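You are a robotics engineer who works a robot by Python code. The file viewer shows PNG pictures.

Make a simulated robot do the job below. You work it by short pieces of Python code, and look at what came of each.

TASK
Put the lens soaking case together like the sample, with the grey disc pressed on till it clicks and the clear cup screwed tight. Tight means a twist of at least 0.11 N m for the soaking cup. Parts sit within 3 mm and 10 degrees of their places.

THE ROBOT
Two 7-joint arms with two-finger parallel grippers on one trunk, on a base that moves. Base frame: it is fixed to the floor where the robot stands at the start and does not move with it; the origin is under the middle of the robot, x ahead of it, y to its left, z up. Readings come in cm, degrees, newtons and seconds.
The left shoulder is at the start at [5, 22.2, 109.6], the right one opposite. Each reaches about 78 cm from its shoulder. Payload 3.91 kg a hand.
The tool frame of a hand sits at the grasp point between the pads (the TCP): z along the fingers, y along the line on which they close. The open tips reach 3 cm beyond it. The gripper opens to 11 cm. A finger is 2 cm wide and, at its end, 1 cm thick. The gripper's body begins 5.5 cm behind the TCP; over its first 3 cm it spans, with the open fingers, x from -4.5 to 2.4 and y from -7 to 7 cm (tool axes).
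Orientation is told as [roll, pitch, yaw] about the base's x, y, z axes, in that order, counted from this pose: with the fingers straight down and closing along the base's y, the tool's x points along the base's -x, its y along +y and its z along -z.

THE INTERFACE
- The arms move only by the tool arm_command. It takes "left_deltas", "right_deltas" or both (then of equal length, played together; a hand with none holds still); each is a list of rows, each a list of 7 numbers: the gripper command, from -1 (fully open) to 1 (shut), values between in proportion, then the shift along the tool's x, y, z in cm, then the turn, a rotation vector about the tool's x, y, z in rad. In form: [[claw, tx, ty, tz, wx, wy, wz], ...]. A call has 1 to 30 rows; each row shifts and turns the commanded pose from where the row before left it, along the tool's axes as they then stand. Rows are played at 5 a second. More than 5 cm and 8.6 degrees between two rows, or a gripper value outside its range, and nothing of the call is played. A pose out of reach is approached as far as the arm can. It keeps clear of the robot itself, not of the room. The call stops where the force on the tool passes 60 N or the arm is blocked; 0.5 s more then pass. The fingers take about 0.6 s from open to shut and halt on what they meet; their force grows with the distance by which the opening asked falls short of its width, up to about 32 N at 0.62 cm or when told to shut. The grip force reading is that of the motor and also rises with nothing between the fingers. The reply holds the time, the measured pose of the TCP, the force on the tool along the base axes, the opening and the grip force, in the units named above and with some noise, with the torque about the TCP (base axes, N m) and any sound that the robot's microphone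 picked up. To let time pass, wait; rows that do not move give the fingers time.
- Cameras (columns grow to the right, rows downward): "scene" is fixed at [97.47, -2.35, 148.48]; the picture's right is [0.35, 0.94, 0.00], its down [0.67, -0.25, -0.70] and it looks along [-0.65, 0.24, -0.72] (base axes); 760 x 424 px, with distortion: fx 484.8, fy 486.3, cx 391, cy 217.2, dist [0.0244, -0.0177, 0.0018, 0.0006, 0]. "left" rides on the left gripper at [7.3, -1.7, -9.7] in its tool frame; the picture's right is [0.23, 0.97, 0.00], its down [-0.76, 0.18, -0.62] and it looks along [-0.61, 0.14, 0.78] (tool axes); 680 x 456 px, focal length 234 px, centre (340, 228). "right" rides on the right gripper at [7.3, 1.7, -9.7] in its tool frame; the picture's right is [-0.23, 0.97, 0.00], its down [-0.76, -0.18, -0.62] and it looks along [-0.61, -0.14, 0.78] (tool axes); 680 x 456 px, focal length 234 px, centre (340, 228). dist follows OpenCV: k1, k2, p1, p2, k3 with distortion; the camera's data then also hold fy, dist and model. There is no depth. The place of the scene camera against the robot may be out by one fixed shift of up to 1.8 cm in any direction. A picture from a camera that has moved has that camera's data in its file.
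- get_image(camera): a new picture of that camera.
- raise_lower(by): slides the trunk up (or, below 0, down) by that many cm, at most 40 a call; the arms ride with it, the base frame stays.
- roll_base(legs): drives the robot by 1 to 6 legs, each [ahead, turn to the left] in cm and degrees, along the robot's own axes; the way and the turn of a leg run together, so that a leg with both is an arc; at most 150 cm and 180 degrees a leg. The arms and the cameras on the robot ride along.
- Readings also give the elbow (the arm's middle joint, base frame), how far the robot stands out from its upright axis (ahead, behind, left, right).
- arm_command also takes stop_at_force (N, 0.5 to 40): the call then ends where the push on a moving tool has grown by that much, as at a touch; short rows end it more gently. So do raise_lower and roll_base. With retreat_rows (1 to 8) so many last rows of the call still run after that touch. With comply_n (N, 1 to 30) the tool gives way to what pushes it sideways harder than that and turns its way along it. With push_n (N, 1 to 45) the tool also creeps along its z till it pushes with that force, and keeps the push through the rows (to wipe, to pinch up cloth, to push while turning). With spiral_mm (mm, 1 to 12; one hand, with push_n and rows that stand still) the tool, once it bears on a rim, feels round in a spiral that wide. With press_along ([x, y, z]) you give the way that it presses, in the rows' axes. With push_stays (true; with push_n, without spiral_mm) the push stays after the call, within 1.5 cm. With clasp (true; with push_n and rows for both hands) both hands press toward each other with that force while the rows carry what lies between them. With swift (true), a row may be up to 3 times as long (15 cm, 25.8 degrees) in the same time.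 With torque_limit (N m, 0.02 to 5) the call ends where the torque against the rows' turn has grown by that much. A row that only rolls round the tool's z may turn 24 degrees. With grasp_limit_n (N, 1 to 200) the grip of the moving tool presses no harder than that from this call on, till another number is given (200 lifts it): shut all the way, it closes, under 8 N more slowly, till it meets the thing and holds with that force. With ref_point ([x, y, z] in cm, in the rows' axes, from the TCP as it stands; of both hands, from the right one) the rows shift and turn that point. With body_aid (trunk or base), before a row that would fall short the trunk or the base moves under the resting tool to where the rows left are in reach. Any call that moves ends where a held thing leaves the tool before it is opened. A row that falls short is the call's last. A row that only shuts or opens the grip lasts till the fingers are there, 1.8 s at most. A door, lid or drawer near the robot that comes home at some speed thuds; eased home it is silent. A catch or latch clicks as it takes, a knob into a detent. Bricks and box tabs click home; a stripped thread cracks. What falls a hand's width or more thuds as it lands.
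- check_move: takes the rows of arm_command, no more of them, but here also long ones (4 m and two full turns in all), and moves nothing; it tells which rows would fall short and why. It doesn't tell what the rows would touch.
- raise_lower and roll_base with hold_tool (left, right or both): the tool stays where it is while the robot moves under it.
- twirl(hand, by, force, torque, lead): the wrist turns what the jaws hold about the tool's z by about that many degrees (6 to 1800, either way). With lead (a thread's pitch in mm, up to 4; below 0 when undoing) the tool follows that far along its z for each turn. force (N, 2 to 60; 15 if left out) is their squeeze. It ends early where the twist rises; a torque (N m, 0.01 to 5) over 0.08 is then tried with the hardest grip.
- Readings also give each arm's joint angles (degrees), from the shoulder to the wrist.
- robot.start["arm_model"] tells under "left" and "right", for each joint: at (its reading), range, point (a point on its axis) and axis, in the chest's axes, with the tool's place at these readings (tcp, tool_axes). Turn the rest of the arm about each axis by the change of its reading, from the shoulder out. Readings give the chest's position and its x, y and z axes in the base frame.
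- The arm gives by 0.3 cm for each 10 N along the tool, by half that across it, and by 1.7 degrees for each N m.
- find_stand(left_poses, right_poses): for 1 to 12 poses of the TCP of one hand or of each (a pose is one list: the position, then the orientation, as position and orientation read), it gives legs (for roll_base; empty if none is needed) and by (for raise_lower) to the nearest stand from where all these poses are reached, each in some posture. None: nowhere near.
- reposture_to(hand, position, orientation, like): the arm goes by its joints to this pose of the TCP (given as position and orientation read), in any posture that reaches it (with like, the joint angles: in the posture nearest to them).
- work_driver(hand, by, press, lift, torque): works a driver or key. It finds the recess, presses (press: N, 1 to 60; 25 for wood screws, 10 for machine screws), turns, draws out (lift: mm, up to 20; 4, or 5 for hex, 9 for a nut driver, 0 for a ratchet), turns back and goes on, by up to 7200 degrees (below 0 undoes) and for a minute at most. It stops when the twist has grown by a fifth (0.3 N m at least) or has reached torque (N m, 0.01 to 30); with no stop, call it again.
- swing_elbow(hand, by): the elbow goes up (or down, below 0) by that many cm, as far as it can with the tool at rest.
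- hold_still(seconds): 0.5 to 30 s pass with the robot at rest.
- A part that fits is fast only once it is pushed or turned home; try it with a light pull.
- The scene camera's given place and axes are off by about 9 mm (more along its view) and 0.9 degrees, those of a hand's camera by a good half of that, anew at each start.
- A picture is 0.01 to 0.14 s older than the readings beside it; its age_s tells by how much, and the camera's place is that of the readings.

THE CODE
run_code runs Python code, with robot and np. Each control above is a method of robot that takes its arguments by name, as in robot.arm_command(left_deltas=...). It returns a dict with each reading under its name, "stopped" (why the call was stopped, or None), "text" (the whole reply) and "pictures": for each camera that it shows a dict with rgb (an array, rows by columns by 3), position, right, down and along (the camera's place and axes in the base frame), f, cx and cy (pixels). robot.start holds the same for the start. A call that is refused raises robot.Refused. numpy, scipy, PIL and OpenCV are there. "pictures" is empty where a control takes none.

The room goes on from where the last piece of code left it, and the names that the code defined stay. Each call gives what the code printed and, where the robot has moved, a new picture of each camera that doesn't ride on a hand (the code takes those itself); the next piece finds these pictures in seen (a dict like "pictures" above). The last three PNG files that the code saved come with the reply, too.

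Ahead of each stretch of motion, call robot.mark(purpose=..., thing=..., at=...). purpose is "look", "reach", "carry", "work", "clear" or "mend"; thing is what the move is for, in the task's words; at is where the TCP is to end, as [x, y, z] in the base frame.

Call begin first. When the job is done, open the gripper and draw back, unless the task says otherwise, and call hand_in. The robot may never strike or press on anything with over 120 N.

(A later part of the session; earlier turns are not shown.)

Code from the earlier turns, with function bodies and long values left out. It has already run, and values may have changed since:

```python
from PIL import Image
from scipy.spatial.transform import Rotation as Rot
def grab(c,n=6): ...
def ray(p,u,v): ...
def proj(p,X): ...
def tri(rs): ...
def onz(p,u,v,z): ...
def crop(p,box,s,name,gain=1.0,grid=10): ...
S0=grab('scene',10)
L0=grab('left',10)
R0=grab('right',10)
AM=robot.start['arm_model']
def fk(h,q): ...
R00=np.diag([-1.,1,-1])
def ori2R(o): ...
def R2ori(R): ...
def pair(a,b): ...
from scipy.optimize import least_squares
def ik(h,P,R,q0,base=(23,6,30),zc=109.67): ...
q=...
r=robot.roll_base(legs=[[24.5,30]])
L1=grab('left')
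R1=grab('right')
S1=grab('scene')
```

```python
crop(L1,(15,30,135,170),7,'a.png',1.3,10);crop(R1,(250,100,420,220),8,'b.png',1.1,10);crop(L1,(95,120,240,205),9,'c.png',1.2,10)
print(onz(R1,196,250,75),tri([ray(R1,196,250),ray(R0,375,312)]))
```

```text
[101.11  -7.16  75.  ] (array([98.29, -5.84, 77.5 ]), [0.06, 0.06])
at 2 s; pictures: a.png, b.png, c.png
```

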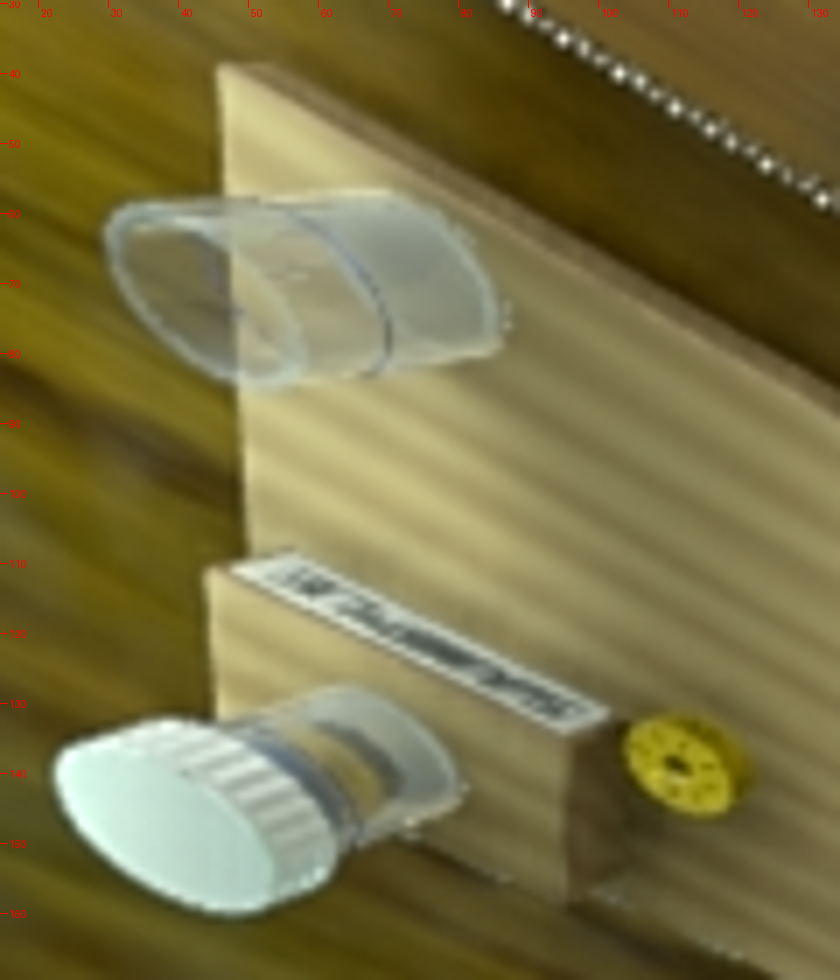

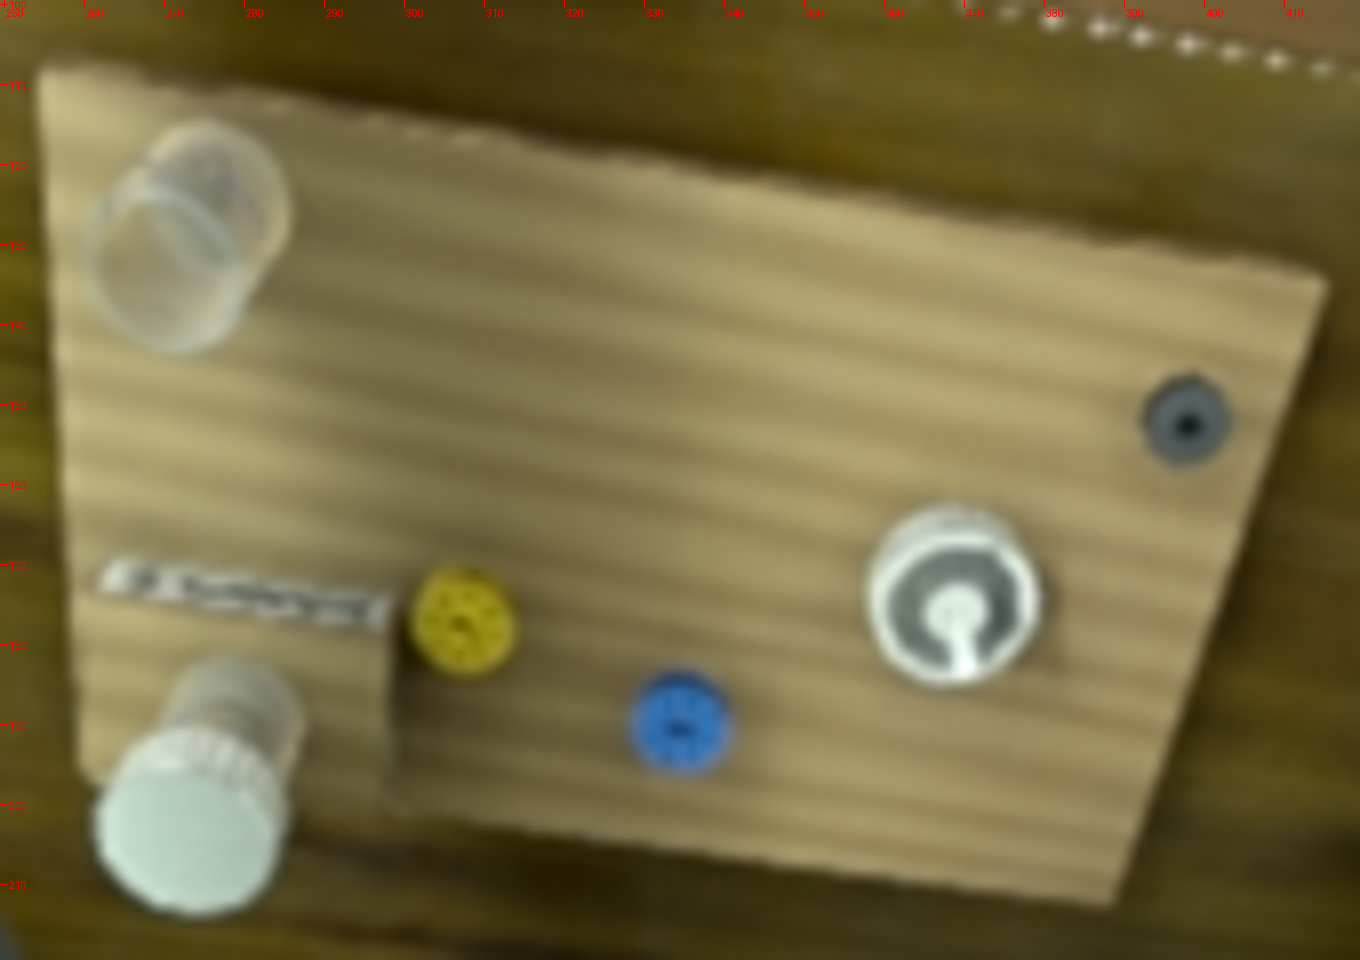

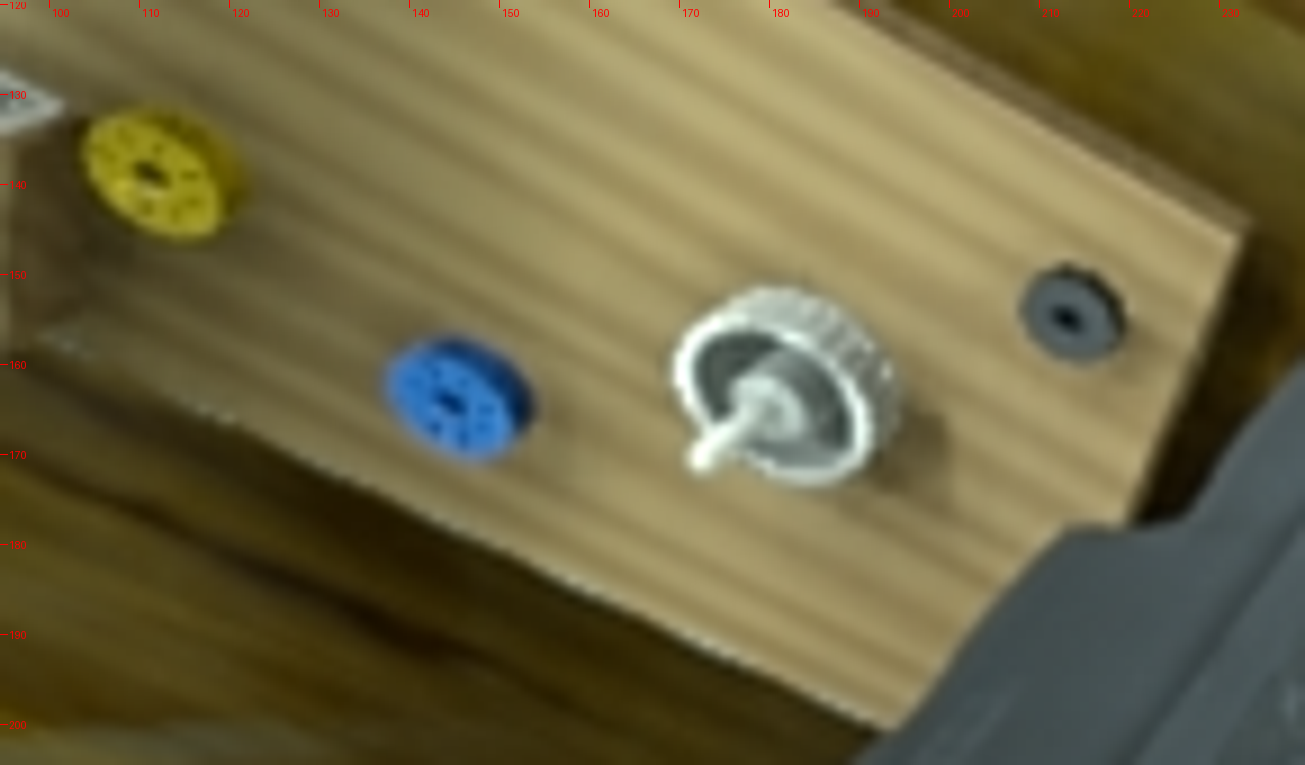

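```python
OBS=[]
def add(p,cam,d,sig=0.5):
    for k,uv in d.items(): OBS.append((p,cam,k,np.array(uv,float),sig))
add(R1,'right',dict(grey=(398,152.5),yel=(307.2,177.6),blue=(334.5,190.4),stem=(369.8,182.7),rim=(368.8,175.5),cup=(269.8,133),c1=(415.3,134.5),c2=(254.2,108.3),c3=(388.6,212.5),samp=(273,204.5),ped=(298.2,178.8)))
add(L1,'left',dict(grey=(213,154.7),yel=(111.2,138.8),blue=(144.5,164),stem=(172.3,170.3),rim=(180.4,163.7),cup=(43.8,72),c1=(232.6,145.5),c2=(45.7,38.7),samp=(38,147),ped=(95.7,134.5)))
add(R0,'right',dict(grey=(535.7,193.2),c1=(549,174.7),c2=(407.3,214),cup=(432.7,231),samp=(446,274.5),ped=(452.6,245.6)))
add(L0,'left',dict(grey=(334.4,236.4),c1=(345.5,225.2),yel=(271.2,254),cup=(238.3,238.8),blue=(293,260.7),rim=(316,251.7),stem=(314.4,259.5)))
add(S0,'scene',dict(grey=(522.4,304.3),yel=(466.9,384.4),blue=(506.3,378.7),rim=(520.3,335.7),stem=(522.6,326),cup=(402.6,339.3),samp=(449,394.7),c1=(521,288.3),c2=(377,357),c3=(590.5,369)))
CAL={c:np.zeros(6) for c in ['left','right','scene']}
def cor(p,c):
    if isinstance(c,str): c=CAL[c]
    q=dict(p);M=np.stack([p['right'],p['down'],p['along']],1)
    q['position']=p['position']+M@c[:3]
    M2=M@Rot.from_rotvec(np.radians(c[3:6])).as_matrix()
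    q['right'],q['down'],q['along']=M2.T
    return q
def ba():
    names=sorted({o[2] for o in OBS});cams=['left','right','scene']
    X0=np.array([tri([ray(o[0],*o[3]) for o in OBS if o[2]==n])[0] for n in names])
    def f(x):
        C=dict(zip(cams,x[:18].reshape(3,6)));X=dict(zip(names,x[18:].reshape(-1,3)))
        r=[(proj(cor(p,C[c]),X[k])[0]-uv)/s for p,c,k,uv,s in OBS]
        r+=[C['left']/0.35,C['right']/0.35,C['scene']/[1.2,1.2,1.4,.6,.6,.6]]
        return np.concatenate(r)
    s=least_squares(f,np.r_[np.zeros(18),X0.ravel()],loss='soft_l1')
    sd=np.sqrt(np.diag(np.linalg.inv(s.jac.T@s.jac)))
    for i,c in enumerate(cams): CAL[c]=s.x[6*i:6*i+6];print(c,CAL[c],sd[6*i:6*i+6])
    X=dict(zip(names,s.x[18:].reshape(-1,3)))
    for i,n in enumerate(names): print(n,X[n],sd[18+3*i:21+3*i])
    print('rms',np.sqrt(np.mean(s.fun**2)))
    return X
X=ba()
crop(S1,(400,40,520,200),6,'a.png',1.8,10)
crop(R1,(200,155,500,270),4.5,'b.png',1.6,10)
crop(L1,(210,145,490,250),4.8,'c.png',1.6,10)
```

```text
left [-0.34  0.31 -0.42 -0.42 -0.25 -0.03] [0.31 0.37 0.39 0.3  0.31 0.24]
right [ 0.   -0.31  0.33  0.08  0.14 -0.15] [0.29 0.37 0.39 0.28 0.24 0.21]
scene [-0.38 -0.29  1.06 -0.01 -1.26  0.26] [0.62 0.69 0.82 0.44 0.37 0.37]
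blue [70.4  23.76 78.85] [0.54 0.3  0.55]
c1 [56.14 34.79 77.71] [0.44 0.24 0.58]
c2 [59.84  6.9  77.67] [0.49 0.35 0.55]
c3 [72.98 36.97 77.77] [0.56 0.31 0.6 ]
cup [61.23 10.84 82.94] [0.48 0.33 0.51]
grey [59.67 32.85 78.56] [0.46 0.25 0.56]
ped [69.18 16.32 80.14] [0.56 0.33 0.55]
rim [65.1  29.12 79.44] [0.5  0.27 0.55]
samp [72.38 13.05 85.77] [0.56 0.34 0.5 ]
stem [65.1  29.05 82.26] [0.5  0.27 0.54]
yel [69.19 17.88 78.85] [0.54 0.32 0.55]
rms 0.7067188878951345
at 2 s; pictures: a.png, b.png, c.png
```

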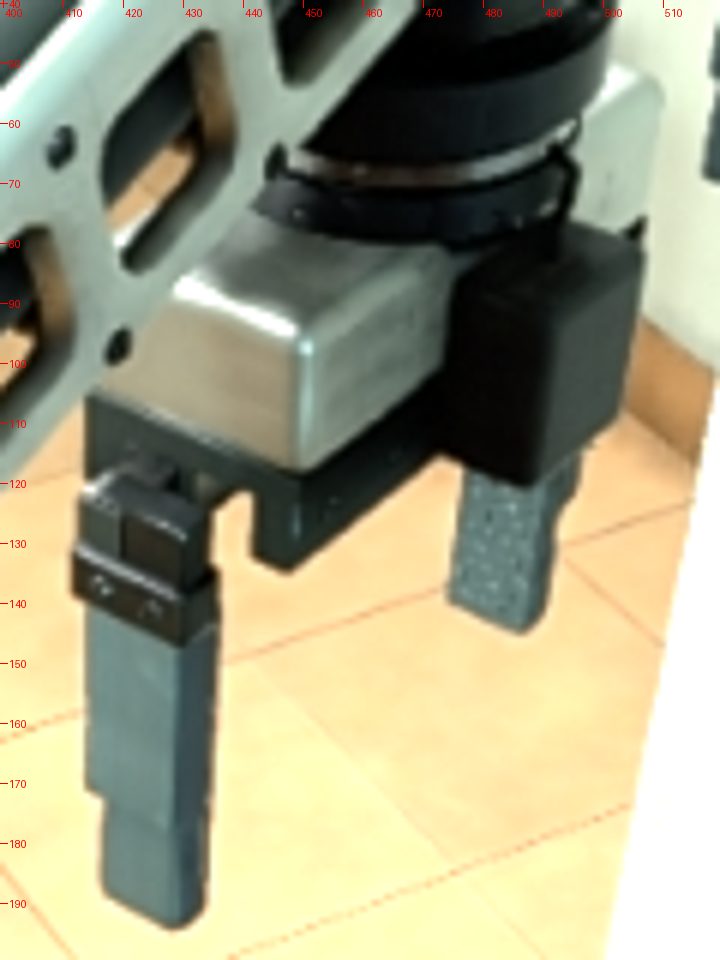

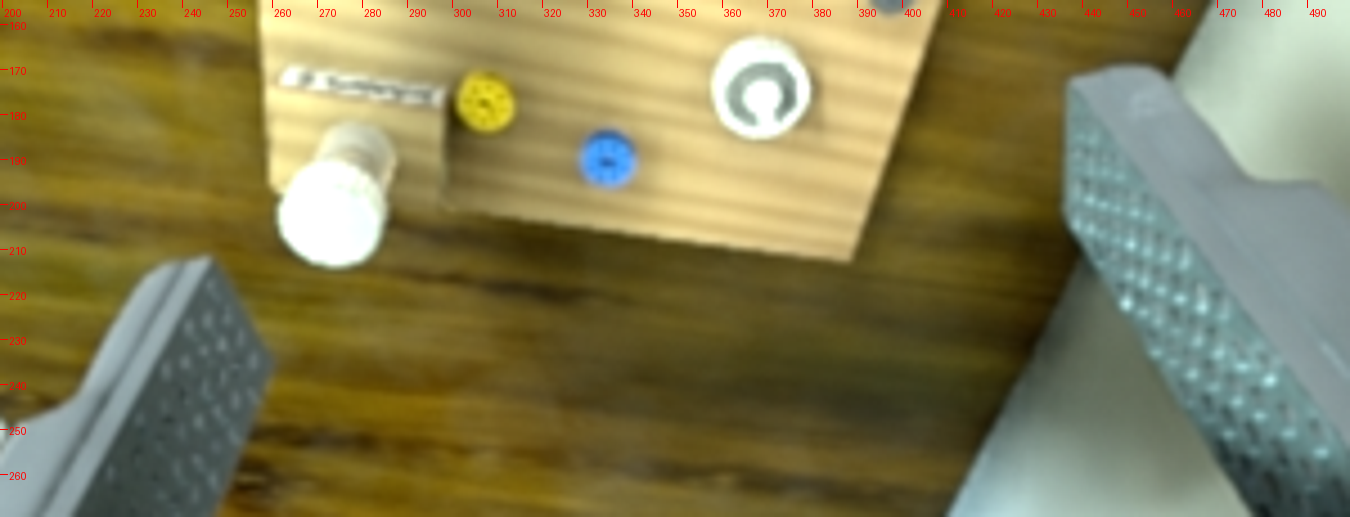

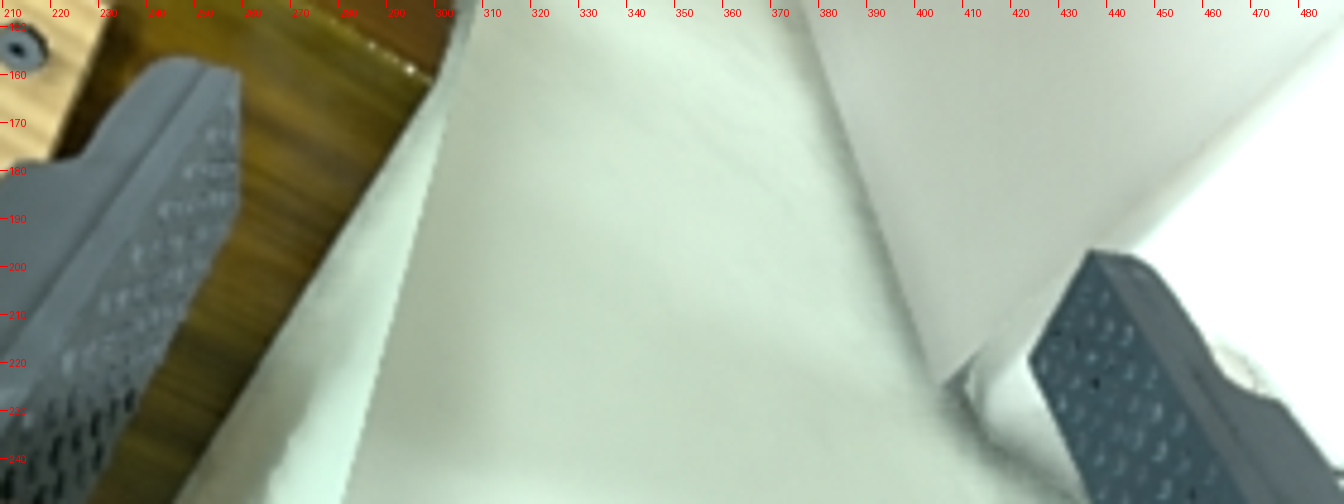

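```python
ps=[robot.get_image(camera='right')['pictures']['right'] for _ in range(8)]
print(np.std([p['position'] for p in ps],0)*10,np.std([p['along'] for p in ps],0)*1000)
def M_(p): return np.stack([p['right'],p['down'],p['along']],1)
with np.printoptions(precision=4):
  for h,pp in [('right',[(R0,robot.start),(R1,r)]),('left',[(L0,robot.start),(L1,r)])]:
    for p,rd in pp:
        Rt=ori2R(rd[h+'_orientation']);print(h,Rt.T@(p['position']-rd[h+'_position']),(Rt.T@M_(p)).T.ravel())
def nomcam(sg):
    pos=np.array([7.33,1.71*sg,-9.7])
    al=-pos/np.linalg.norm(pos);ri=np.array([-pos[1],pos[0],0]);ri/=np.linalg.norm(ri)
    return dict(position=pos,right=ri,down=np.cross(al,ri),along=al,f=234.4,cx=340.,cy=228.)
NC={'right':nomcam(1),'left':nomcam(-1)}
with np.printoptions(precision=4): print(NC)
FP=np.array([[1,-5.5,3],[-1,-5.5,3],[1,5.5,3],[-1,5.5,3]])
for h in NC: print(h,proj(NC[h],FP),proj(cor(NC[h],h),FP))
```

```text
[0. 0. 0.] [0. 0. 0.]
right [ 7.493  1.714 -9.777] [-0.2264  0.9741  0.001  -0.7614 -0.1764 -0.6238 -0.6075 -0.1419  0.7816]
right [ 7.4022  1.8004 -9.7698] [-0.2247  0.9744  0.0012 -0.7636 -0.1753 -0.6215 -0.6054 -0.1405  0.7834]
left [ 7.28 -1.64 -9.79] [ 0.228   0.9736  0.0013 -0.7605  0.1789 -0.6243 -0.608   0.1413  0.7812]
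left [ 7.3605 -1.5915 -9.67  ] [ 0.2269  0.9739  0.0003 -0.7616  0.1776 -0.6233 -0.6071  0.1412  0.782 ]
{'right': {'position': array([ 7.33,  1.71, -9.7 ]), 'right': array([-0.2272,  0.9739,  0.    ]), 'down': array([-0.7694, -0.1795, -0.613 ]), 'along': array([-0.597 , -0.1393,  0.79  ]), 'f': 234.4, 'cx': 340.0, 'cy': 228.0}, 'left': {'position': array([ 7.33, -1.71, -9.7 ]), 'right': array([0.2272, 0.9739, 0.    ]), 'down': array([-0.7694,  0.1795, -0.613 ]), 'along': array([-0.597 ,  0.1393,  0.79  ]), 'f': 234.4, 'cx': 340.0, 'cy': 228.0}}
right [[251.67 202.35]
 [264.91 226.79]
 [430.5  164.56]
 [430.39 194.7 ]] [[248.99 206.81]
 [262.61 231.49]
 [432.19 169.14]
 [431.83 199.61]]
left [[249.5  164.56]
 [249.61 194.7 ]
 [428.33 202.35]
 [415.09 226.79]] [[259.13 159.44]
 [258.6  189.06]
 [432.47 196.58]
 [419.23 220.76]]
at 2 s; pictures: none, as the robot has not moved
```

```python
def nomcam(sg):
    pos=np.array([7.34,1.69*sg,-9.74])
    al=np.array([-0.607,-0.1413*sg,0.782]);al/=np.linalg.norm(al);ri=np.array([al[1],-al[0],0]);ri/=np.linalg.norm(ri)
    return dict(position=pos,right=ri,down=np.cross(al,ri),along=al,f=234.4,cx=340.,cy=228.)
NC={'right':nomcam(1),'left':nomcam(-1)}
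FO={'right':[(11.0,np.array([(246.3,211.3),(260.3,234),(436.7,172),(436.3,202.5)]))],'left':[(11.0,np.array([(259.6,160),(259.4,187.5),(436.7,196.7),(424,219.5)]))]}
def ba(verbose=True):
    names=sorted({o[2] for o in OBS});cams=['left','right','scene']
    X0=np.array([tri([ray(o[0],*o[3]) for o in OBS if o[2]==n])[0] for n in names])
    def f(x):
        C=dict(zip(cams,x[:18].reshape(3,6)));X=dict(zip(names,x[21:].reshape(-1,3)));a,dz,dw=x[18:21]
        r=[(proj(cor(p,C[c]),X[k])[0]-uv)/s for p,c,k,uv,s in OBS]
        for h in FO:
            for w,uv in FO[h]:
                P=np.array([[1+a,-w/2-dw,3+dz],[-1-a,-w/2-dw,3+dz],[1+a,w/2+dw,3+dz],[-1-a,w/2+dw,3+dz]])
                r.append(((proj(cor(NC[h],C[h]),P)-uv)/0.7).ravel())
        r+=[C['left']/0.35,C['right']/0.35,C['scene']/[1.2,1.2,1.4,.6,.6,.6],x[18:21]/[.1,.1,.05]]
        return np.concatenate(r)
    s=least_squares(f,np.r_[np.zeros(21),X0.ravel()],loss='soft_l1')
    sd=np.sqrt(np.diag(np.linalg.inv(s.jac.T@s.jac)))
    for i,c in enumerate(cams): CAL[c]=s.x[6*i:6*i+6];print(c,CAL[c],sd[6*i:6*i+6])
    X=dict(zip(names,s.x[21:].reshape(-1,3)))
    for i,n in enumerate(names): print(n,X[n],sd[21+3*i:24+3*i])
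    print('rms',np.sqrt(np.mean(s.fun**2)),s.x[18:21])
    return X
X=ba()
def tool_from_cam(p,h):
    R=M_(p)@M_(NC[h]).T;R=Rot.from_matrix(R).as_matrix()
    return p['position']-R@NC[h]['position'],R
LAST=r
CMD={h:[np.array(r[h+'_position']),ori2R(r[h+'_orientation']),-1.0] for h in ['left','right']}
def g_of(w): return float(np.clip(1-2*w/11,-1,1))
def rows_from(h,poses,gs,start=None):
    P,R=(CMD[h][:2] if start is None else start);rows=[]
    for (p,rr),g in zip(poses,gs):
        rows.append([float(g),*map(float,R.T@(p-P)),*map(float,Rot.from_matrix(R.T@rr).as_rotvec())]);P,R=p,rr
    return rows
def path(h,P1,R1=None,via=(),n=None,g=None,step=2.6,gfrac=(0,1),rfrac=(0,1)):
    from math import comb
    P0,R0_,g0=CMD[h];R1=R0_ if R1 is None else R1;g=g0 if g is None else g
    C=np.array([P0,*via,P1],float);k=len(C)-1
    T=np.linspace(0,1,200);B=sum(comb(k,i)*(T**i*(1-T)**(k-i))[:,None]*C[i] for i in range(k+1))
    Ls=np.r_[0,np.cumsum(np.linalg.norm(np.diff(B,axis=0),axis=1))]+T*1e-6
    rv=Rot.from_matrix(R0_.T@R1).as_rotvec()
    if n is None: n=int(max(2,np.ceil(Ls[-1]/step),np.ceil(np.degrees(np.linalg.norm(rv))/(rfrac[1]-rfrac[0])/6)))
    poses=[];gs=[]
    for i in range(1,n+1):
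        t=i/n;s=0.4*t+0.6*(3*t*t-2*t**3)
        p=np.array([np.interp(s*Ls[-1],Ls,B[:,j]) for j in range(3)])
        sr=np.clip((s-rfrac[0])/(rfrac[1]-rfrac[0]),0,1)
        poses.append((p,R0_@Rot.from_rotvec(rv*sr).as_matrix()))
        gs.append(g0+(g-g0)*np.clip((t-gfrac[0])/(gfrac[1]-gfrac[0]),0,1))
    return poses,gs
def show(r,hs=('left','right')):
    print('t',r.get('time'),'stopped:',r['stopped'])
    for h in hs: print(' ',h,r[h+'_position'],r[h+'_orientation'],'F',r[h+'_wrist_force'],'M',r[h+'_moment'],'w',r[h+'_gripper_width'],r[h+'_finger_force'],'\n    q',r[h+'_joint angles'],'el',r[h+'_elbow'])
    known=set(robot.start.keys())
    for l in r['text'].split('\n'):
        if l.split(':')[0] not in known: print('  >>',l)
def run(plans,check=False,**kw):
    global LAST
    a={h+'_deltas':rows_from(h,*pl) for h,pl in plans.items()}
    if check: 
        c=robot.check_move(**a);print(c['text']);return c
    r=robot.arm_command(**a,**kw);LAST=r
    for h,(poses,gs) in plans.items():
        if r['stopped'] or any(k in kw for k in ['push_n','comply_n']): CMD[h]=[np.array(r[h+'_position']),ori2R(r[h+'_orientation']),gs[-1]]
        else: CMD[h]=[poses[-1][0],poses[-1][1],gs[-1]]
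    show(r,list(plans));return r
RA=ori2R([0,0,60])
pl=path('right',[70.2,23.7,86.5],RA,via=[[66,23,97]],g=g_of(4.6))
c=run({'right':pl},check=True)
```

```text
left [-0.61  0.14 -0.11 -0.25  0.02  0.17] [0.04 0.08 0.16 0.14 0.11 0.12]
right [-0.02 -0.74  0.8   0.06  0.17 -0.1 ] [0.06 0.09 0.15 0.23 0.18 0.12]
scene [-0.39  0.03  1.58 -0.02 -1.27  0.27] [0.51 0.56 0.45 0.42 0.35 0.33]
blue [70.31 23.75 78.32] [0.21 0.11 0.26]
c1 [56.08 34.74 77.21] [0.18 0.09 0.28]
c2 [59.76  6.92 77.15] [0.19 0.13 0.26]
c3 [72.89 36.93 77.25] [0.23 0.15 0.32]
cup [61.16 10.84 82.42] [0.18 0.11 0.23]
grey [59.6  32.81 78.06] [0.18 0.09 0.27]
ped [69.1  16.31 79.59] [0.24 0.13 0.27]
rim [65.02 29.08 78.93] [0.19 0.1  0.26]
samp [72.28 13.05 85.21] [0.21 0.12 0.23]
stem [65.02 29.01 81.76] [0.19 0.1  0.25]
yel [69.09 17.88 78.31] [0.21 0.11 0.25]
rms 0.712345237716369 [-0.06 -0.03  0.02]
every row is in reach
at 2 s; pictures: scene
```

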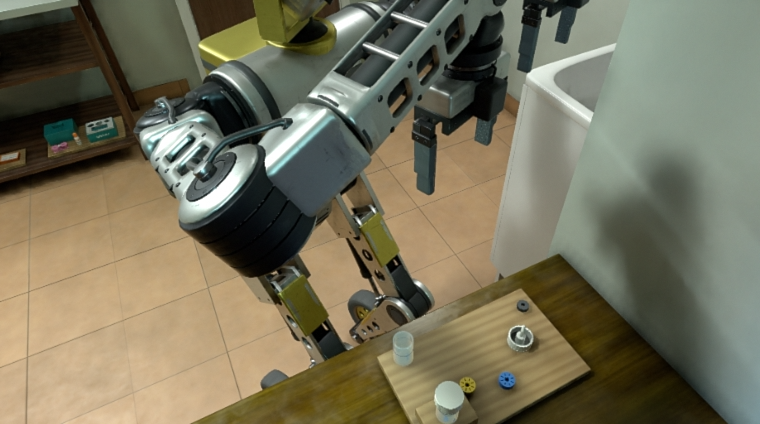

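```python
BASE=(23.75,6.15,29.2)
def ikall(h,P,R,n=25,seed=0,zc=109.7):
    rng=np.random.default_rng(seed);rg=np.array(AM[h]['range']);out=[]
    for _ in range(n):
        q0=rg[:,0]+(rg[:,1]-rg[:,0])*rng.uniform(.1,.9,7)
        q,e,el=ik(h,P,R,q0,BASE,zc)
        if e<0.05 and all(np.abs(q-o[0]).max()>20 for o in out): out.append((q,el))
    return out
for n,h,P,o in [('ho','right',[58,14,98],[90,0,30]),('ho2','right',[58,14,98],[0,-90,120]),('ho3','right',[58,14,98],[0,90,-60]),('ho4','right',[58,14,98],[-90,0,-150]),('cup10','right',[59.7,10.6,79.8],[0,-70,10]),('cup70','right',[60.7,9.5,79.8],[0,-70,70]),('cup100','right',[61.4,9.5,79.8],[0,-70,100]),('Lho','left',[54,21,98],[-90,0,30]),('Lcup','left',[61.2,10.8,84.5],[0,0,30])]:
    print(n)
    for q,el in ikall(h,P,ori2R(o),10): print('   ',q.round(),el)
```

```text
ho
    [ 102.   67. -130.  122.   21.   43.  139.] [ 63.44 -27.77 111.27]
    [-59. 125.  25. 122.  42.  51. 121.] [ 64.75 -23.67 117.38]
    [   6.   25.   -1.  122.  -68.   77. -145.] [ 49.49 -19.45  83.16]
    [ 100.   68. -127.  122. -160.  -42.  -40.] [ 63.31 -28.   110.78]
    [ 12.  50. -20. 122. 132. -55.  20.] [ 55.08 -27.57  91.03]
ho2
    [  86.   70. -111.  122.   10.   41.   59.] [ 62.55 -29.   108.19]
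    [-63. 121.  30. 122.  37.  48.  35.] [ 64.46 -25.07 115.68]
    [  95.   69. -121.  122. -164.  -42. -127.] [ 63.03 -28.42 109.81]
    [  8.  41. -11. 122. 123. -63. -63.] [ 52.88 -25.02  87.48]
ho3
    [  61.   71.  -82.  122.   -4.   40. -108.] [ 61.26 -29.9  104.42]
    [  7.  36.  -8. 122. -60.  67. -60.] [ 51.84 -23.53  86.  ]
    [ 26.  63. -40. 122. -29.  45. -86.] [ 58.32 -29.82  97.31]
ho4
    [ 76.  71. -99. 122.   4.  40. -26.] [ 62.01 -29.47 106.57]
    [   7.   13.    6.  122.  105.  -89. -141.] [ 47.2  -14.31  81.25]
    [  7.  33.  -5. 122. -63.  70.  32.] [ 51.07 -22.29  84.98]
cup10
    [ 12.  31. -75. 127. 128. 101. -95.] [ 50.77 -19.94  83.88]
    [-30.   2. -34. 127. -72. -56.  61.] [ 27.18 -16.99  83.  ]
    [ -26.    6.  -38.  127.  109.   61. -116.] [ 29.65 -18.24  82.35]
cup70
    [  56.   71. -115.  130.  118.   35.  -64.] [ 60.28 -30.42 102.59]
    [ -24.   53.  -22.  130. -161.   12. -166.] [ 45.32 -34.    92.06]
    [-11.  64. -39. 130. -35. -14.  75.] [ 50.74 -34.33  95.64]
    [ -31.    8.    6.  130. -117.   50.  123.] [ 29.38 -21.03  83.36]
    [-31.  13.   4. 130.  63. -45. -54.] [ 30.72 -23.34  83.91]
cup100
    [  69.   71. -118.  115.   20.   22.   31.] [ 61.3  -29.97 104.85]
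    [ 92. -15. 147. 115. 116. 110.  -3.] [ 60.98   9.3  109.07]
    [-13.  46. -11. 115. -75.  48. 106.] [ 46.65 -30.63  88.78]
    [  65.   72. -113.  115. -164.  -21. -145.] [ 60.9  -30.3  104.38]
    [-13.  46. -11. 115. 105. -48. -74.] [ 46.81 -30.74  88.95]
Lho
    [  98.   44. -126.  124.   60.   29.  106.] [ 27.25  56.02 111.83]
    [  18.   27.  -30.  124.  -81.   51. -139.] [19.79 43.68 84.45]
    [  92.   47. -118.  124. -129.  -24.  -67.] [ 26.03  56.5  109.39]
    [ 34.  43. -51. 124. 117. -31.  32.] [20.08 51.34 91.36]
Lcup
    [  97.  -14. -109.   80.  100.  -71.   91.] [ 46.39  33.95 112.34]
    [ 86. -11. -98.  80. -93.  82. -88.] [ 46.15  35.12 107.41]
    [  64.  -13.  -75.   80.   60. -104.   86.] [43.98 33.16 97.44]
at 2 s; pictures: none, as the robot has not moved
```

```python
RA=ori2R([0,0,-68])
pl=path('right',[70.3,23.75,85.0],RA,via=[[69,23.5,100]],g=g_of(4.2),rfrac=(0,0.9),n=18)
c=run({'right':pl},check=True)
if 'every row' in c['text']:
    robot.mark(purpose='reach',thing='blue lens basket',at=[70.3,23.75,80.4])
    r=run({'right':pl})
    R2=grab('right');L2=grab('left');S2=grab('scene')
    print(tool_from_cam(R2,'right')[0],r['chest position'],r['left_position'])
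    crop(R2,(0,0,680,330),2,'a.png',1.1,50);crop(R2,(230,70,450,290),5,'b.png',1.1,10)
```

```text
every row is in reach
t 6.3 stopped: None
  right [70.2, 23.73, 85.11] [-0.1, -0.2, -67.6] F [-0.5, -0.5, -0.7] M [0.0, -0.01, 0.01] w 4.2 0.1 
    q [93.8, 19.8, -106.6, 81.5, -84.0, 75.7, -22.6] el [67.84, -4.02, 110.83]
  >> right joints allow a turn about the tool's z of: [210.0, -150.0]
[70.15 23.75 85.14] [23.86, 6.21, 109.76] [35.81, 44.64, 112.06]
at 6 s; pictures: scene, a.png, b.png
```

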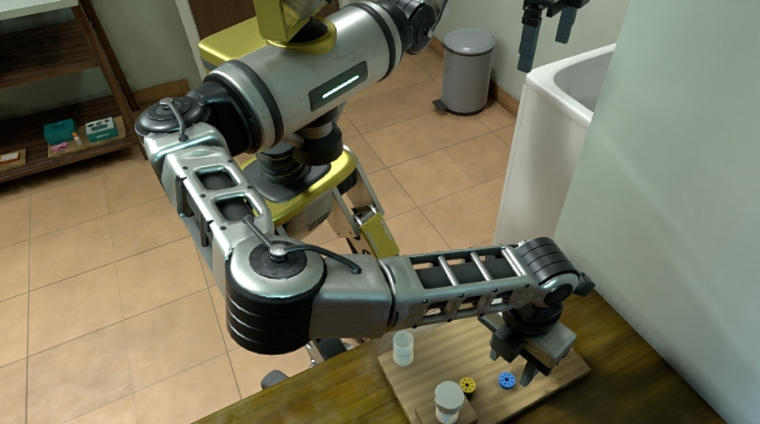

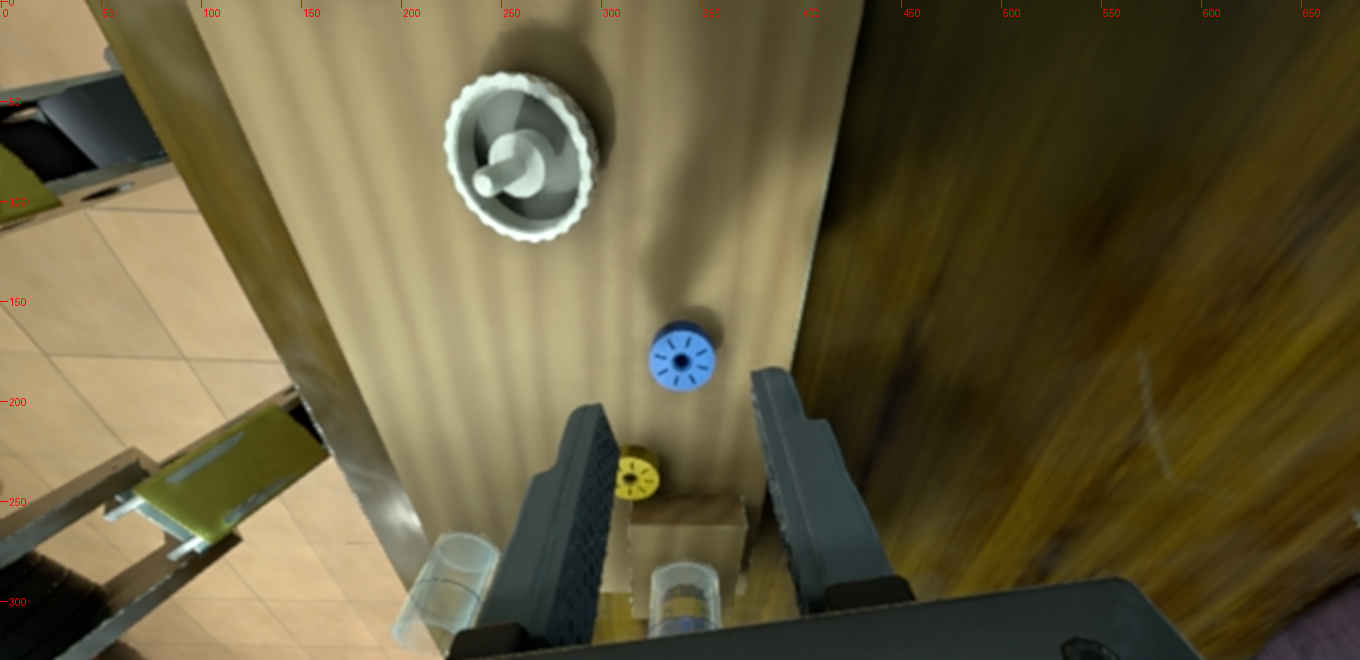

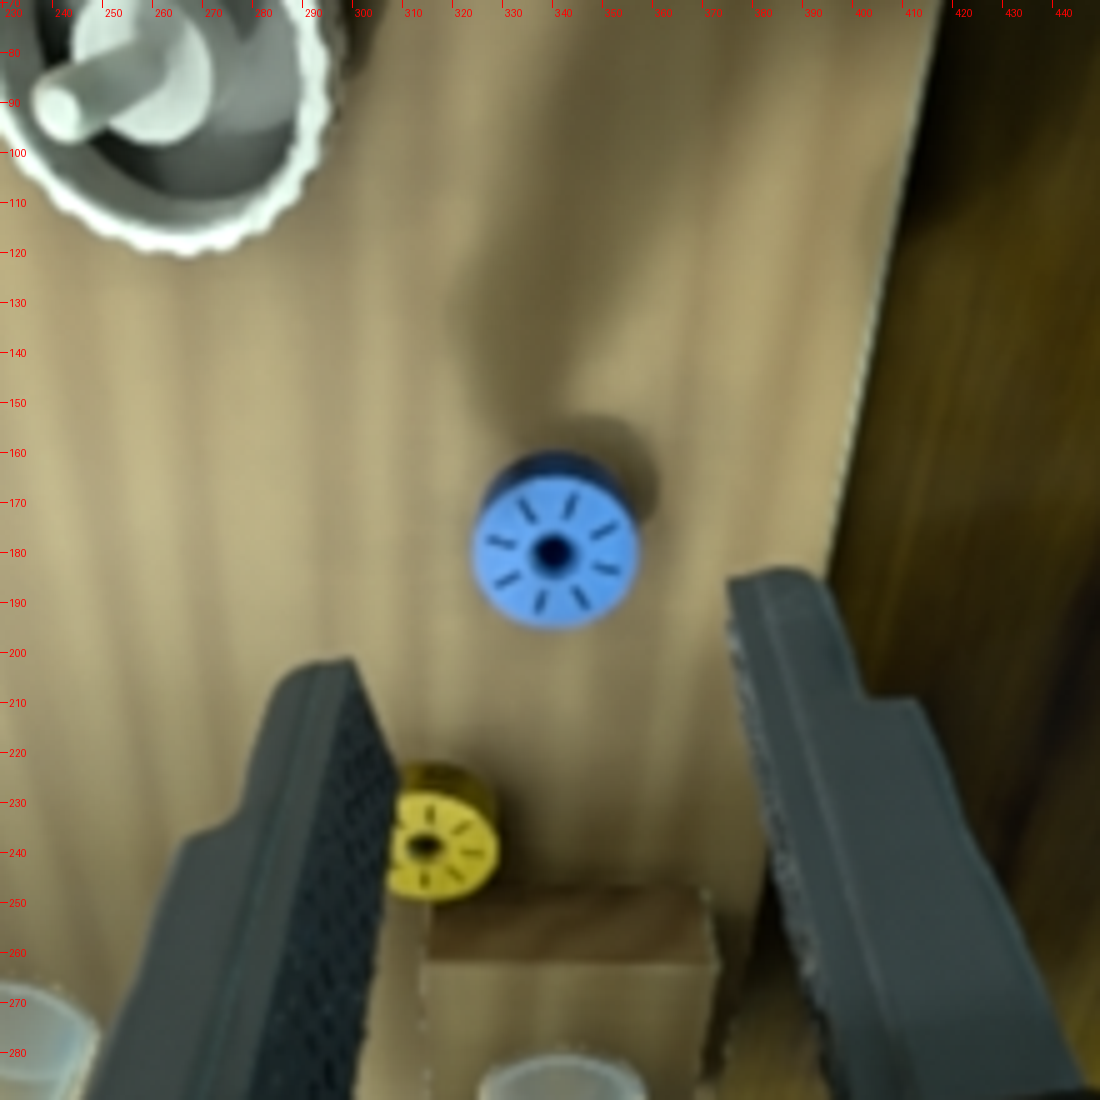

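```python
crop(R2,(215,28,305,128),10,'a.png',0.95,5)
a=crop(R2,(305,240,385,325),8,None,1.4,10);b=crop(R2,(185,255,265,335),8,None,1.3,10)
im=Image.new('RGB',(1280,680));im.paste(a,(0,0));im.paste(b,(640,0));im.save('b.png')
for k in X: print(k,proj(cor(R2,'right'),X[k]))
add(R2,'right',dict(blue=(340.5,180.4),yel=(315.2,239),stem=(241,91.5),ped=(314,261.7)),0.7)
X=ba()
```

```text
blue [[342.22 176.98]]
c1 [[  41.03 -132.61]]
c2 [[227.89 290.6 ]]
c3 [[ 455.24 -110.32]]
cup [[216.04 315.08]]
grey [[137.84 -46.41]]
ped [[314.27 259.09]]
rim [[261.57  77.5 ]]
samp [[344.98 344.97]]
stem [[245.    87.36]]
yel [[317.2  235.94]]
left [-0.6   0.14 -0.31 -0.36 -0.06  0.16] [0.04 0.07 0.14 0.12 0.09 0.1 ]
right [-0.02 -0.77  0.61 -0.06  0.16 -0.07] [0.05 0.08 0.12 0.16 0.12 0.1 ]
scene [-0.55 -0.27  1.74 -0.07 -1.18  0.27] [0.5  0.55 0.39 0.41 0.35 0.31]
blue [70.18 23.69 78.69] [0.05 0.08 0.19]
c1 [56.   34.67 77.51] [0.08 0.07 0.21]
c2 [59.65  6.94 77.49] [0.09 0.1  0.2 ]
c3 [72.74 36.83 77.62] [0.09 0.12 0.26]
cup [61.03 10.84 82.74] [0.08 0.08 0.18]
grey [59.5  32.74 78.38] [0.08 0.07 0.2 ]
ped [69.05 16.26 79.88] [0.07 0.1  0.18]
rim [64.9  29.02 79.27] [0.07 0.07 0.19]
samp [72.11 13.03 85.54] [0.09 0.1  0.18]
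stem [64.88 28.97 82.09] [0.05 0.06 0.18]
yel [68.94 17.84 78.69] [0.05 0.09 0.18]
rms 0.7129048356893163 [-0.05 -0.02  0.09]
at 6 s; pictures: a.png, b.png
```

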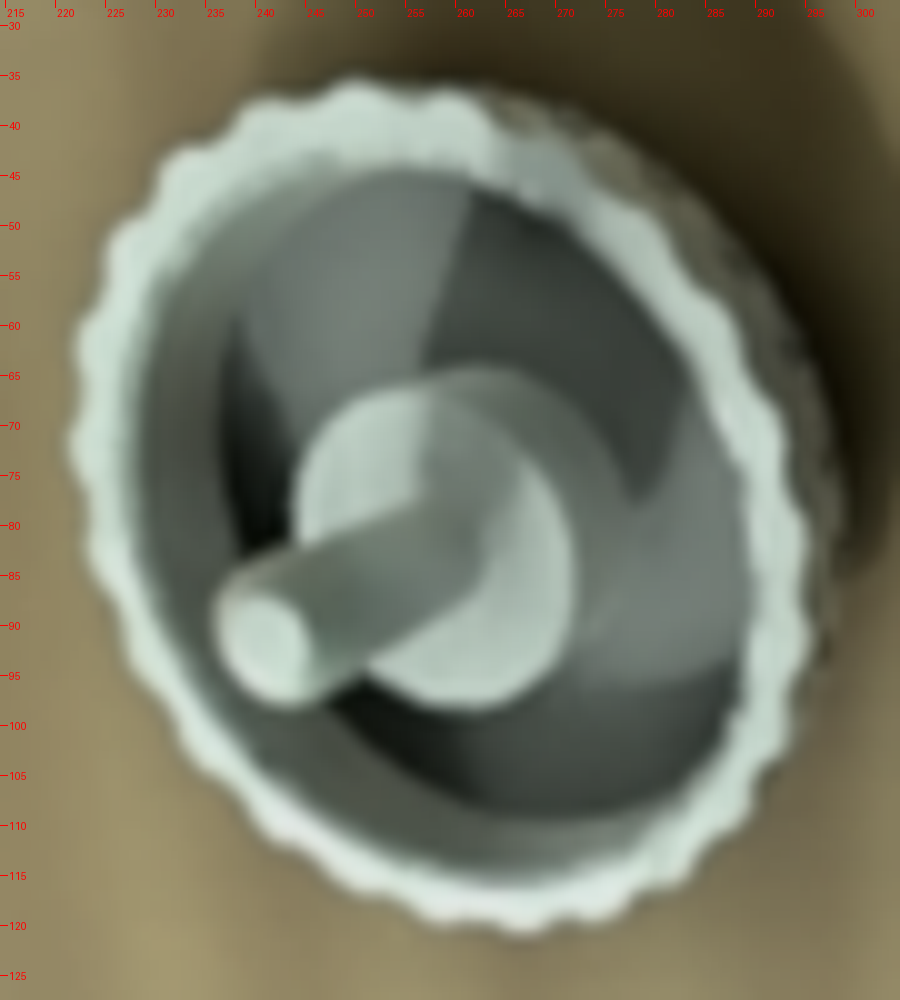

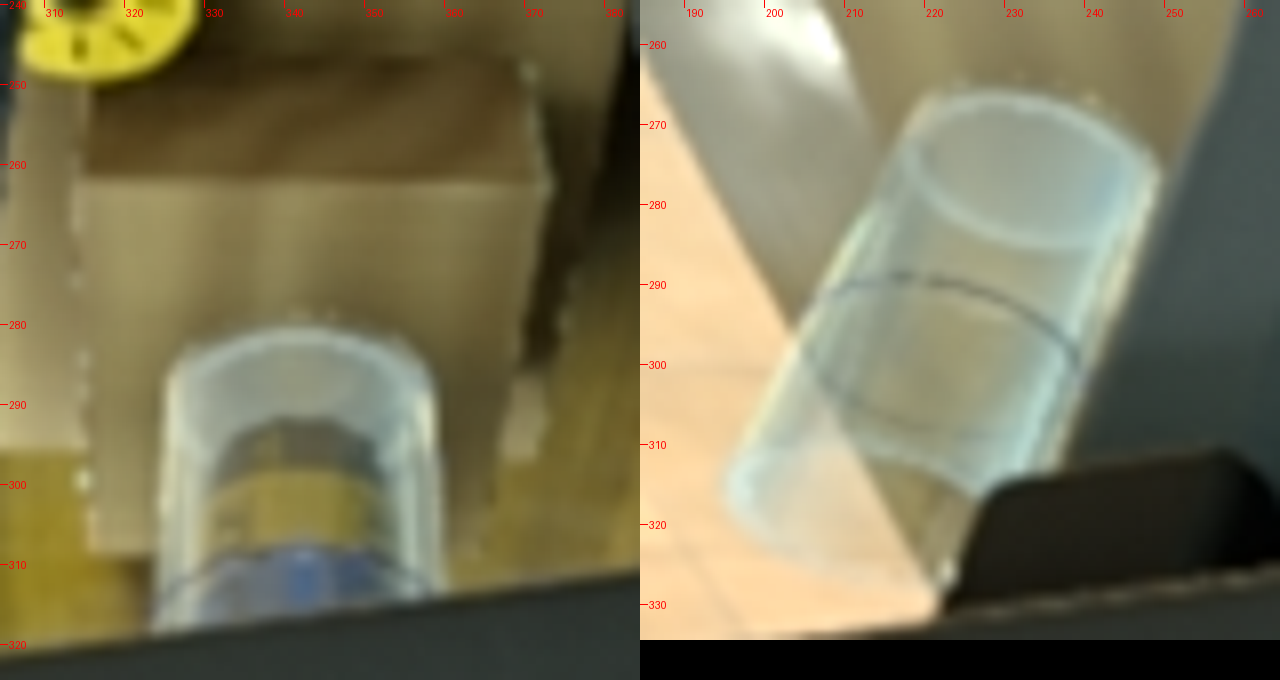

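```python
from scipy.ndimage import map_coordinates,gaussian_filter1d
def samp(img,uv): return np.stack([map_coordinates(img[...,c],[uv[...,1],uv[...,0]],order=1,mode='nearest') for c in range(3)],-1)
def circ(c,r,th,ax=None):
    B=np.eye(3) if ax is None else ax
    return np.array(c)+r*(np.cos(th)[:,None]*B[:,0]+np.sin(th)[:,None]*B[:,1])
def fitcirc(p,c,r,w=(1,1,1),sign=-1,ang=None,band=0.2,it=3,fixr=False,ax=None):
    # edge where w.rgb changes with `sign` going outward
    th=np.radians(np.arange(0,360,4) if ang is None else np.array(ang));c=np.array(c,float);B=np.eye(3) if ax is None else ax
    for k in range(it):
        rr=np.linspace(r-band,r+band,61)
        uv=np.stack([proj(p,circ(c,x,th,B)) for x in rr],1)
        I=samp(p['rgb'],uv)@np.array(w,float)
        G=sign*gaussian_filter1d(I,3,axis=1,order=1,mode='nearest')
        st=G.max(1);W=np.clip(G-0.6*st[:,None],0,None)+1e-9;re=(W*rr).sum(1)/W.sum(1)
        ok=st>0.3*np.median(st);P=np.stack([re*np.cos(th),re*np.sin(th)],1)[ok]
        s=least_squares(lambda x:np.hypot(*(P-x[:2]).T)-(r if fixr else x[2]),[0,0,r],loss='cauchy',f_scale=0.02)
        c=c+B[:,:2]@s.x[:2];r=r if fixr else s.x[2]
    return c,r,float(np.median(np.abs(s.fun)))
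def overlay(p,box,s,circles,name,gain=1.0,pts=()):
    from PIL import ImageDraw
    im=crop(p,box,s,None,gain,10);d=ImageDraw.Draw(im)
    for cc in circles:
        uv=(proj(p,circ(cc[0],cc[1],np.radians(np.arange(0,360,8)),cc[2] if len(cc)>2 else None))-box[:2]+.5)*s
        for u,v in uv: d.ellipse([u-1,v-1,u+1,v+1],fill='red')
    for P in pts:
        u,v=(proj(p,P)[0]-box[:2]+.5)*s;d.line([u-5,v,u+5,v],fill='lime');d.line([u,v-5,u,v+5],fill='lime')
    if name: im.save(name)
    return im
np.set_printoptions(precision=3,suppress=True)
FO['right'].append((4.2,np.array([(299.8,201),(309.3,225),(374.6,185.3),(np.nan,np.nan)])))
import inspect
def ba():
    names=sorted({o[2] for o in OBS});cams=['left','right','scene']
    X0=np.array([tri([ray(o[0],*o[3]) for o in OBS if o[2]==n])[0] for n in names])
    def f(x):
        C=dict(zip(cams,x[:18].reshape(3,6)));X=dict(zip(names,x[21:].reshape(-1,3)));a,dz,dw=x[18:21]
        r=[(proj(cor(p,C[c]),X[k])[0]-uv)/s for p,c,k,uv,s in OBS]
        for h in FO:
            for w,uv in FO[h]:
                P=np.array([[1+a,-w/2-dw,3+dz],[-1-a,-w/2-dw,3+dz],[1+a,w/2+dw,3+dz],[-1-a,w/2+dw,3+dz]])
                r.append(np.nan_to_num((proj(cor(NC[h],C[h]),P)-uv)/0.5).ravel())
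        r+=[C['left']/[.5,.5,.5,.4,.4,.4],C['right']/[.5,.5,.5,.4,.4,.4],C['scene']/[1.2,1.2,1.4,.7,.7,.7],x[18:21]/[.1,.1,.15]]
        return np.concatenate(r)
    s=least_squares(f,np.r_[np.zeros(21),X0.ravel()],loss='soft_l1')
    sd=np.sqrt(np.diag(np.linalg.inv(s.jac.T@s.jac)))
    for i,c in enumerate(cams): CAL[c]=s.x[6*i:6*i+6];print(c,CAL[c],sd[6*i:6*i+6])
    X=dict(zip(names,s.x[21:].reshape(-1,3)))
    for i,n in enumerate(names): print(n,X[n],sd[21+3*i:24+3*i])
    print('rms',np.sqrt(np.mean(s.fun**2)),s.x[18:21])
    return X
X=ba()
p=cor(R2,'right')
fb=fitcirc(p,X['blue'],1.2,w=(0,0,1));print('blue',fb)
for z in [79.5,79.7,79.9]: fs=fitcirc(p,[*X['stem'][:2],z],0.72);print('shoulder',fs)
fr=fitcirc(p,X['rim'],1.9,band=0.15);print('rim',fr)
fi=fitcirc(p,X['rim'],1.65,sign=1,band=0.15);print('rim in',fi)
ft=fitcirc(p,X['stem'],0.2,band=0.08);print('tip',ft)
overlay(p,(215,25,375,205),6,[fb[:2],(fb[0]-[0,0,1.1],fb[1]),fs[:2],fr[:2],fi[:2],ft[:2]],'a.png')
```

```text
left [-0.616  0.137 -0.374 -0.392 -0.018  0.148] [0.03  0.071 0.105 0.114 0.07  0.09 ]
right [-0.024 -0.778  0.56  -0.114  0.181 -0.076] [0.034 0.074 0.106 0.148 0.112 0.093]
scene [-0.463 -0.313  1.671 -0.074 -1.231  0.285] [0.494 0.58  0.379 0.431 0.344 0.311]
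blue [70.18  23.708 78.726] [0.045 0.07  0.17 ]
c1 [55.995 34.68  77.563] [0.082 0.07  0.188]
c2 [59.646  6.953 77.529] [0.088 0.1   0.182]
c3 [72.746 36.844 77.666] [0.091 0.122 0.248]
cup [61.028 10.851 82.782] [0.075 0.081 0.159]
grey [59.501 32.755 78.429] [0.08  0.068 0.185]
ped [69.049 16.284 79.926] [0.063 0.096 0.167]
rim [64.901 29.038 79.319] [0.073 0.07  0.178]
samp [72.115 13.05  85.586] [0.086 0.09  0.164]
stem [64.881 28.993 82.13 ] [0.046 0.049 0.161]
yel [68.945 17.859 78.732] [0.051 0.08  0.163]
rms 0.6651266632534591 [-0.055 -0.012  0.12 ]
blue (array([70.201, 23.674, 78.726]), np.float64(1.1908008191251944), 0.007030300224284858)
shoulder (array([64.914, 28.999, 79.5  ]), np.float64(0.7218432375332886), 0.005939817060584995)
shoulder (array([64.969, 29.033, 79.7  ]), np.float64(0.7118664621790786), 0.005837008856595549)
shoulder (array([65.024, 29.068, 79.9  ]), np.float64(0.7018968794874209), 0.005856901326745989)
rim (array([64.928, 29.011, 79.319]), np.float64(1.890883545823965), 0.021008715310947945)
rim in (array([64.914, 28.99 , 79.319]), np.float64(1.640649287698316), 0.011663448124798137)
tip (array([64.88 , 28.967, 82.13 ]), np.float64(0.20493847528180908), 0.010605047595055456)
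at 6 s; pictures: a.png
```

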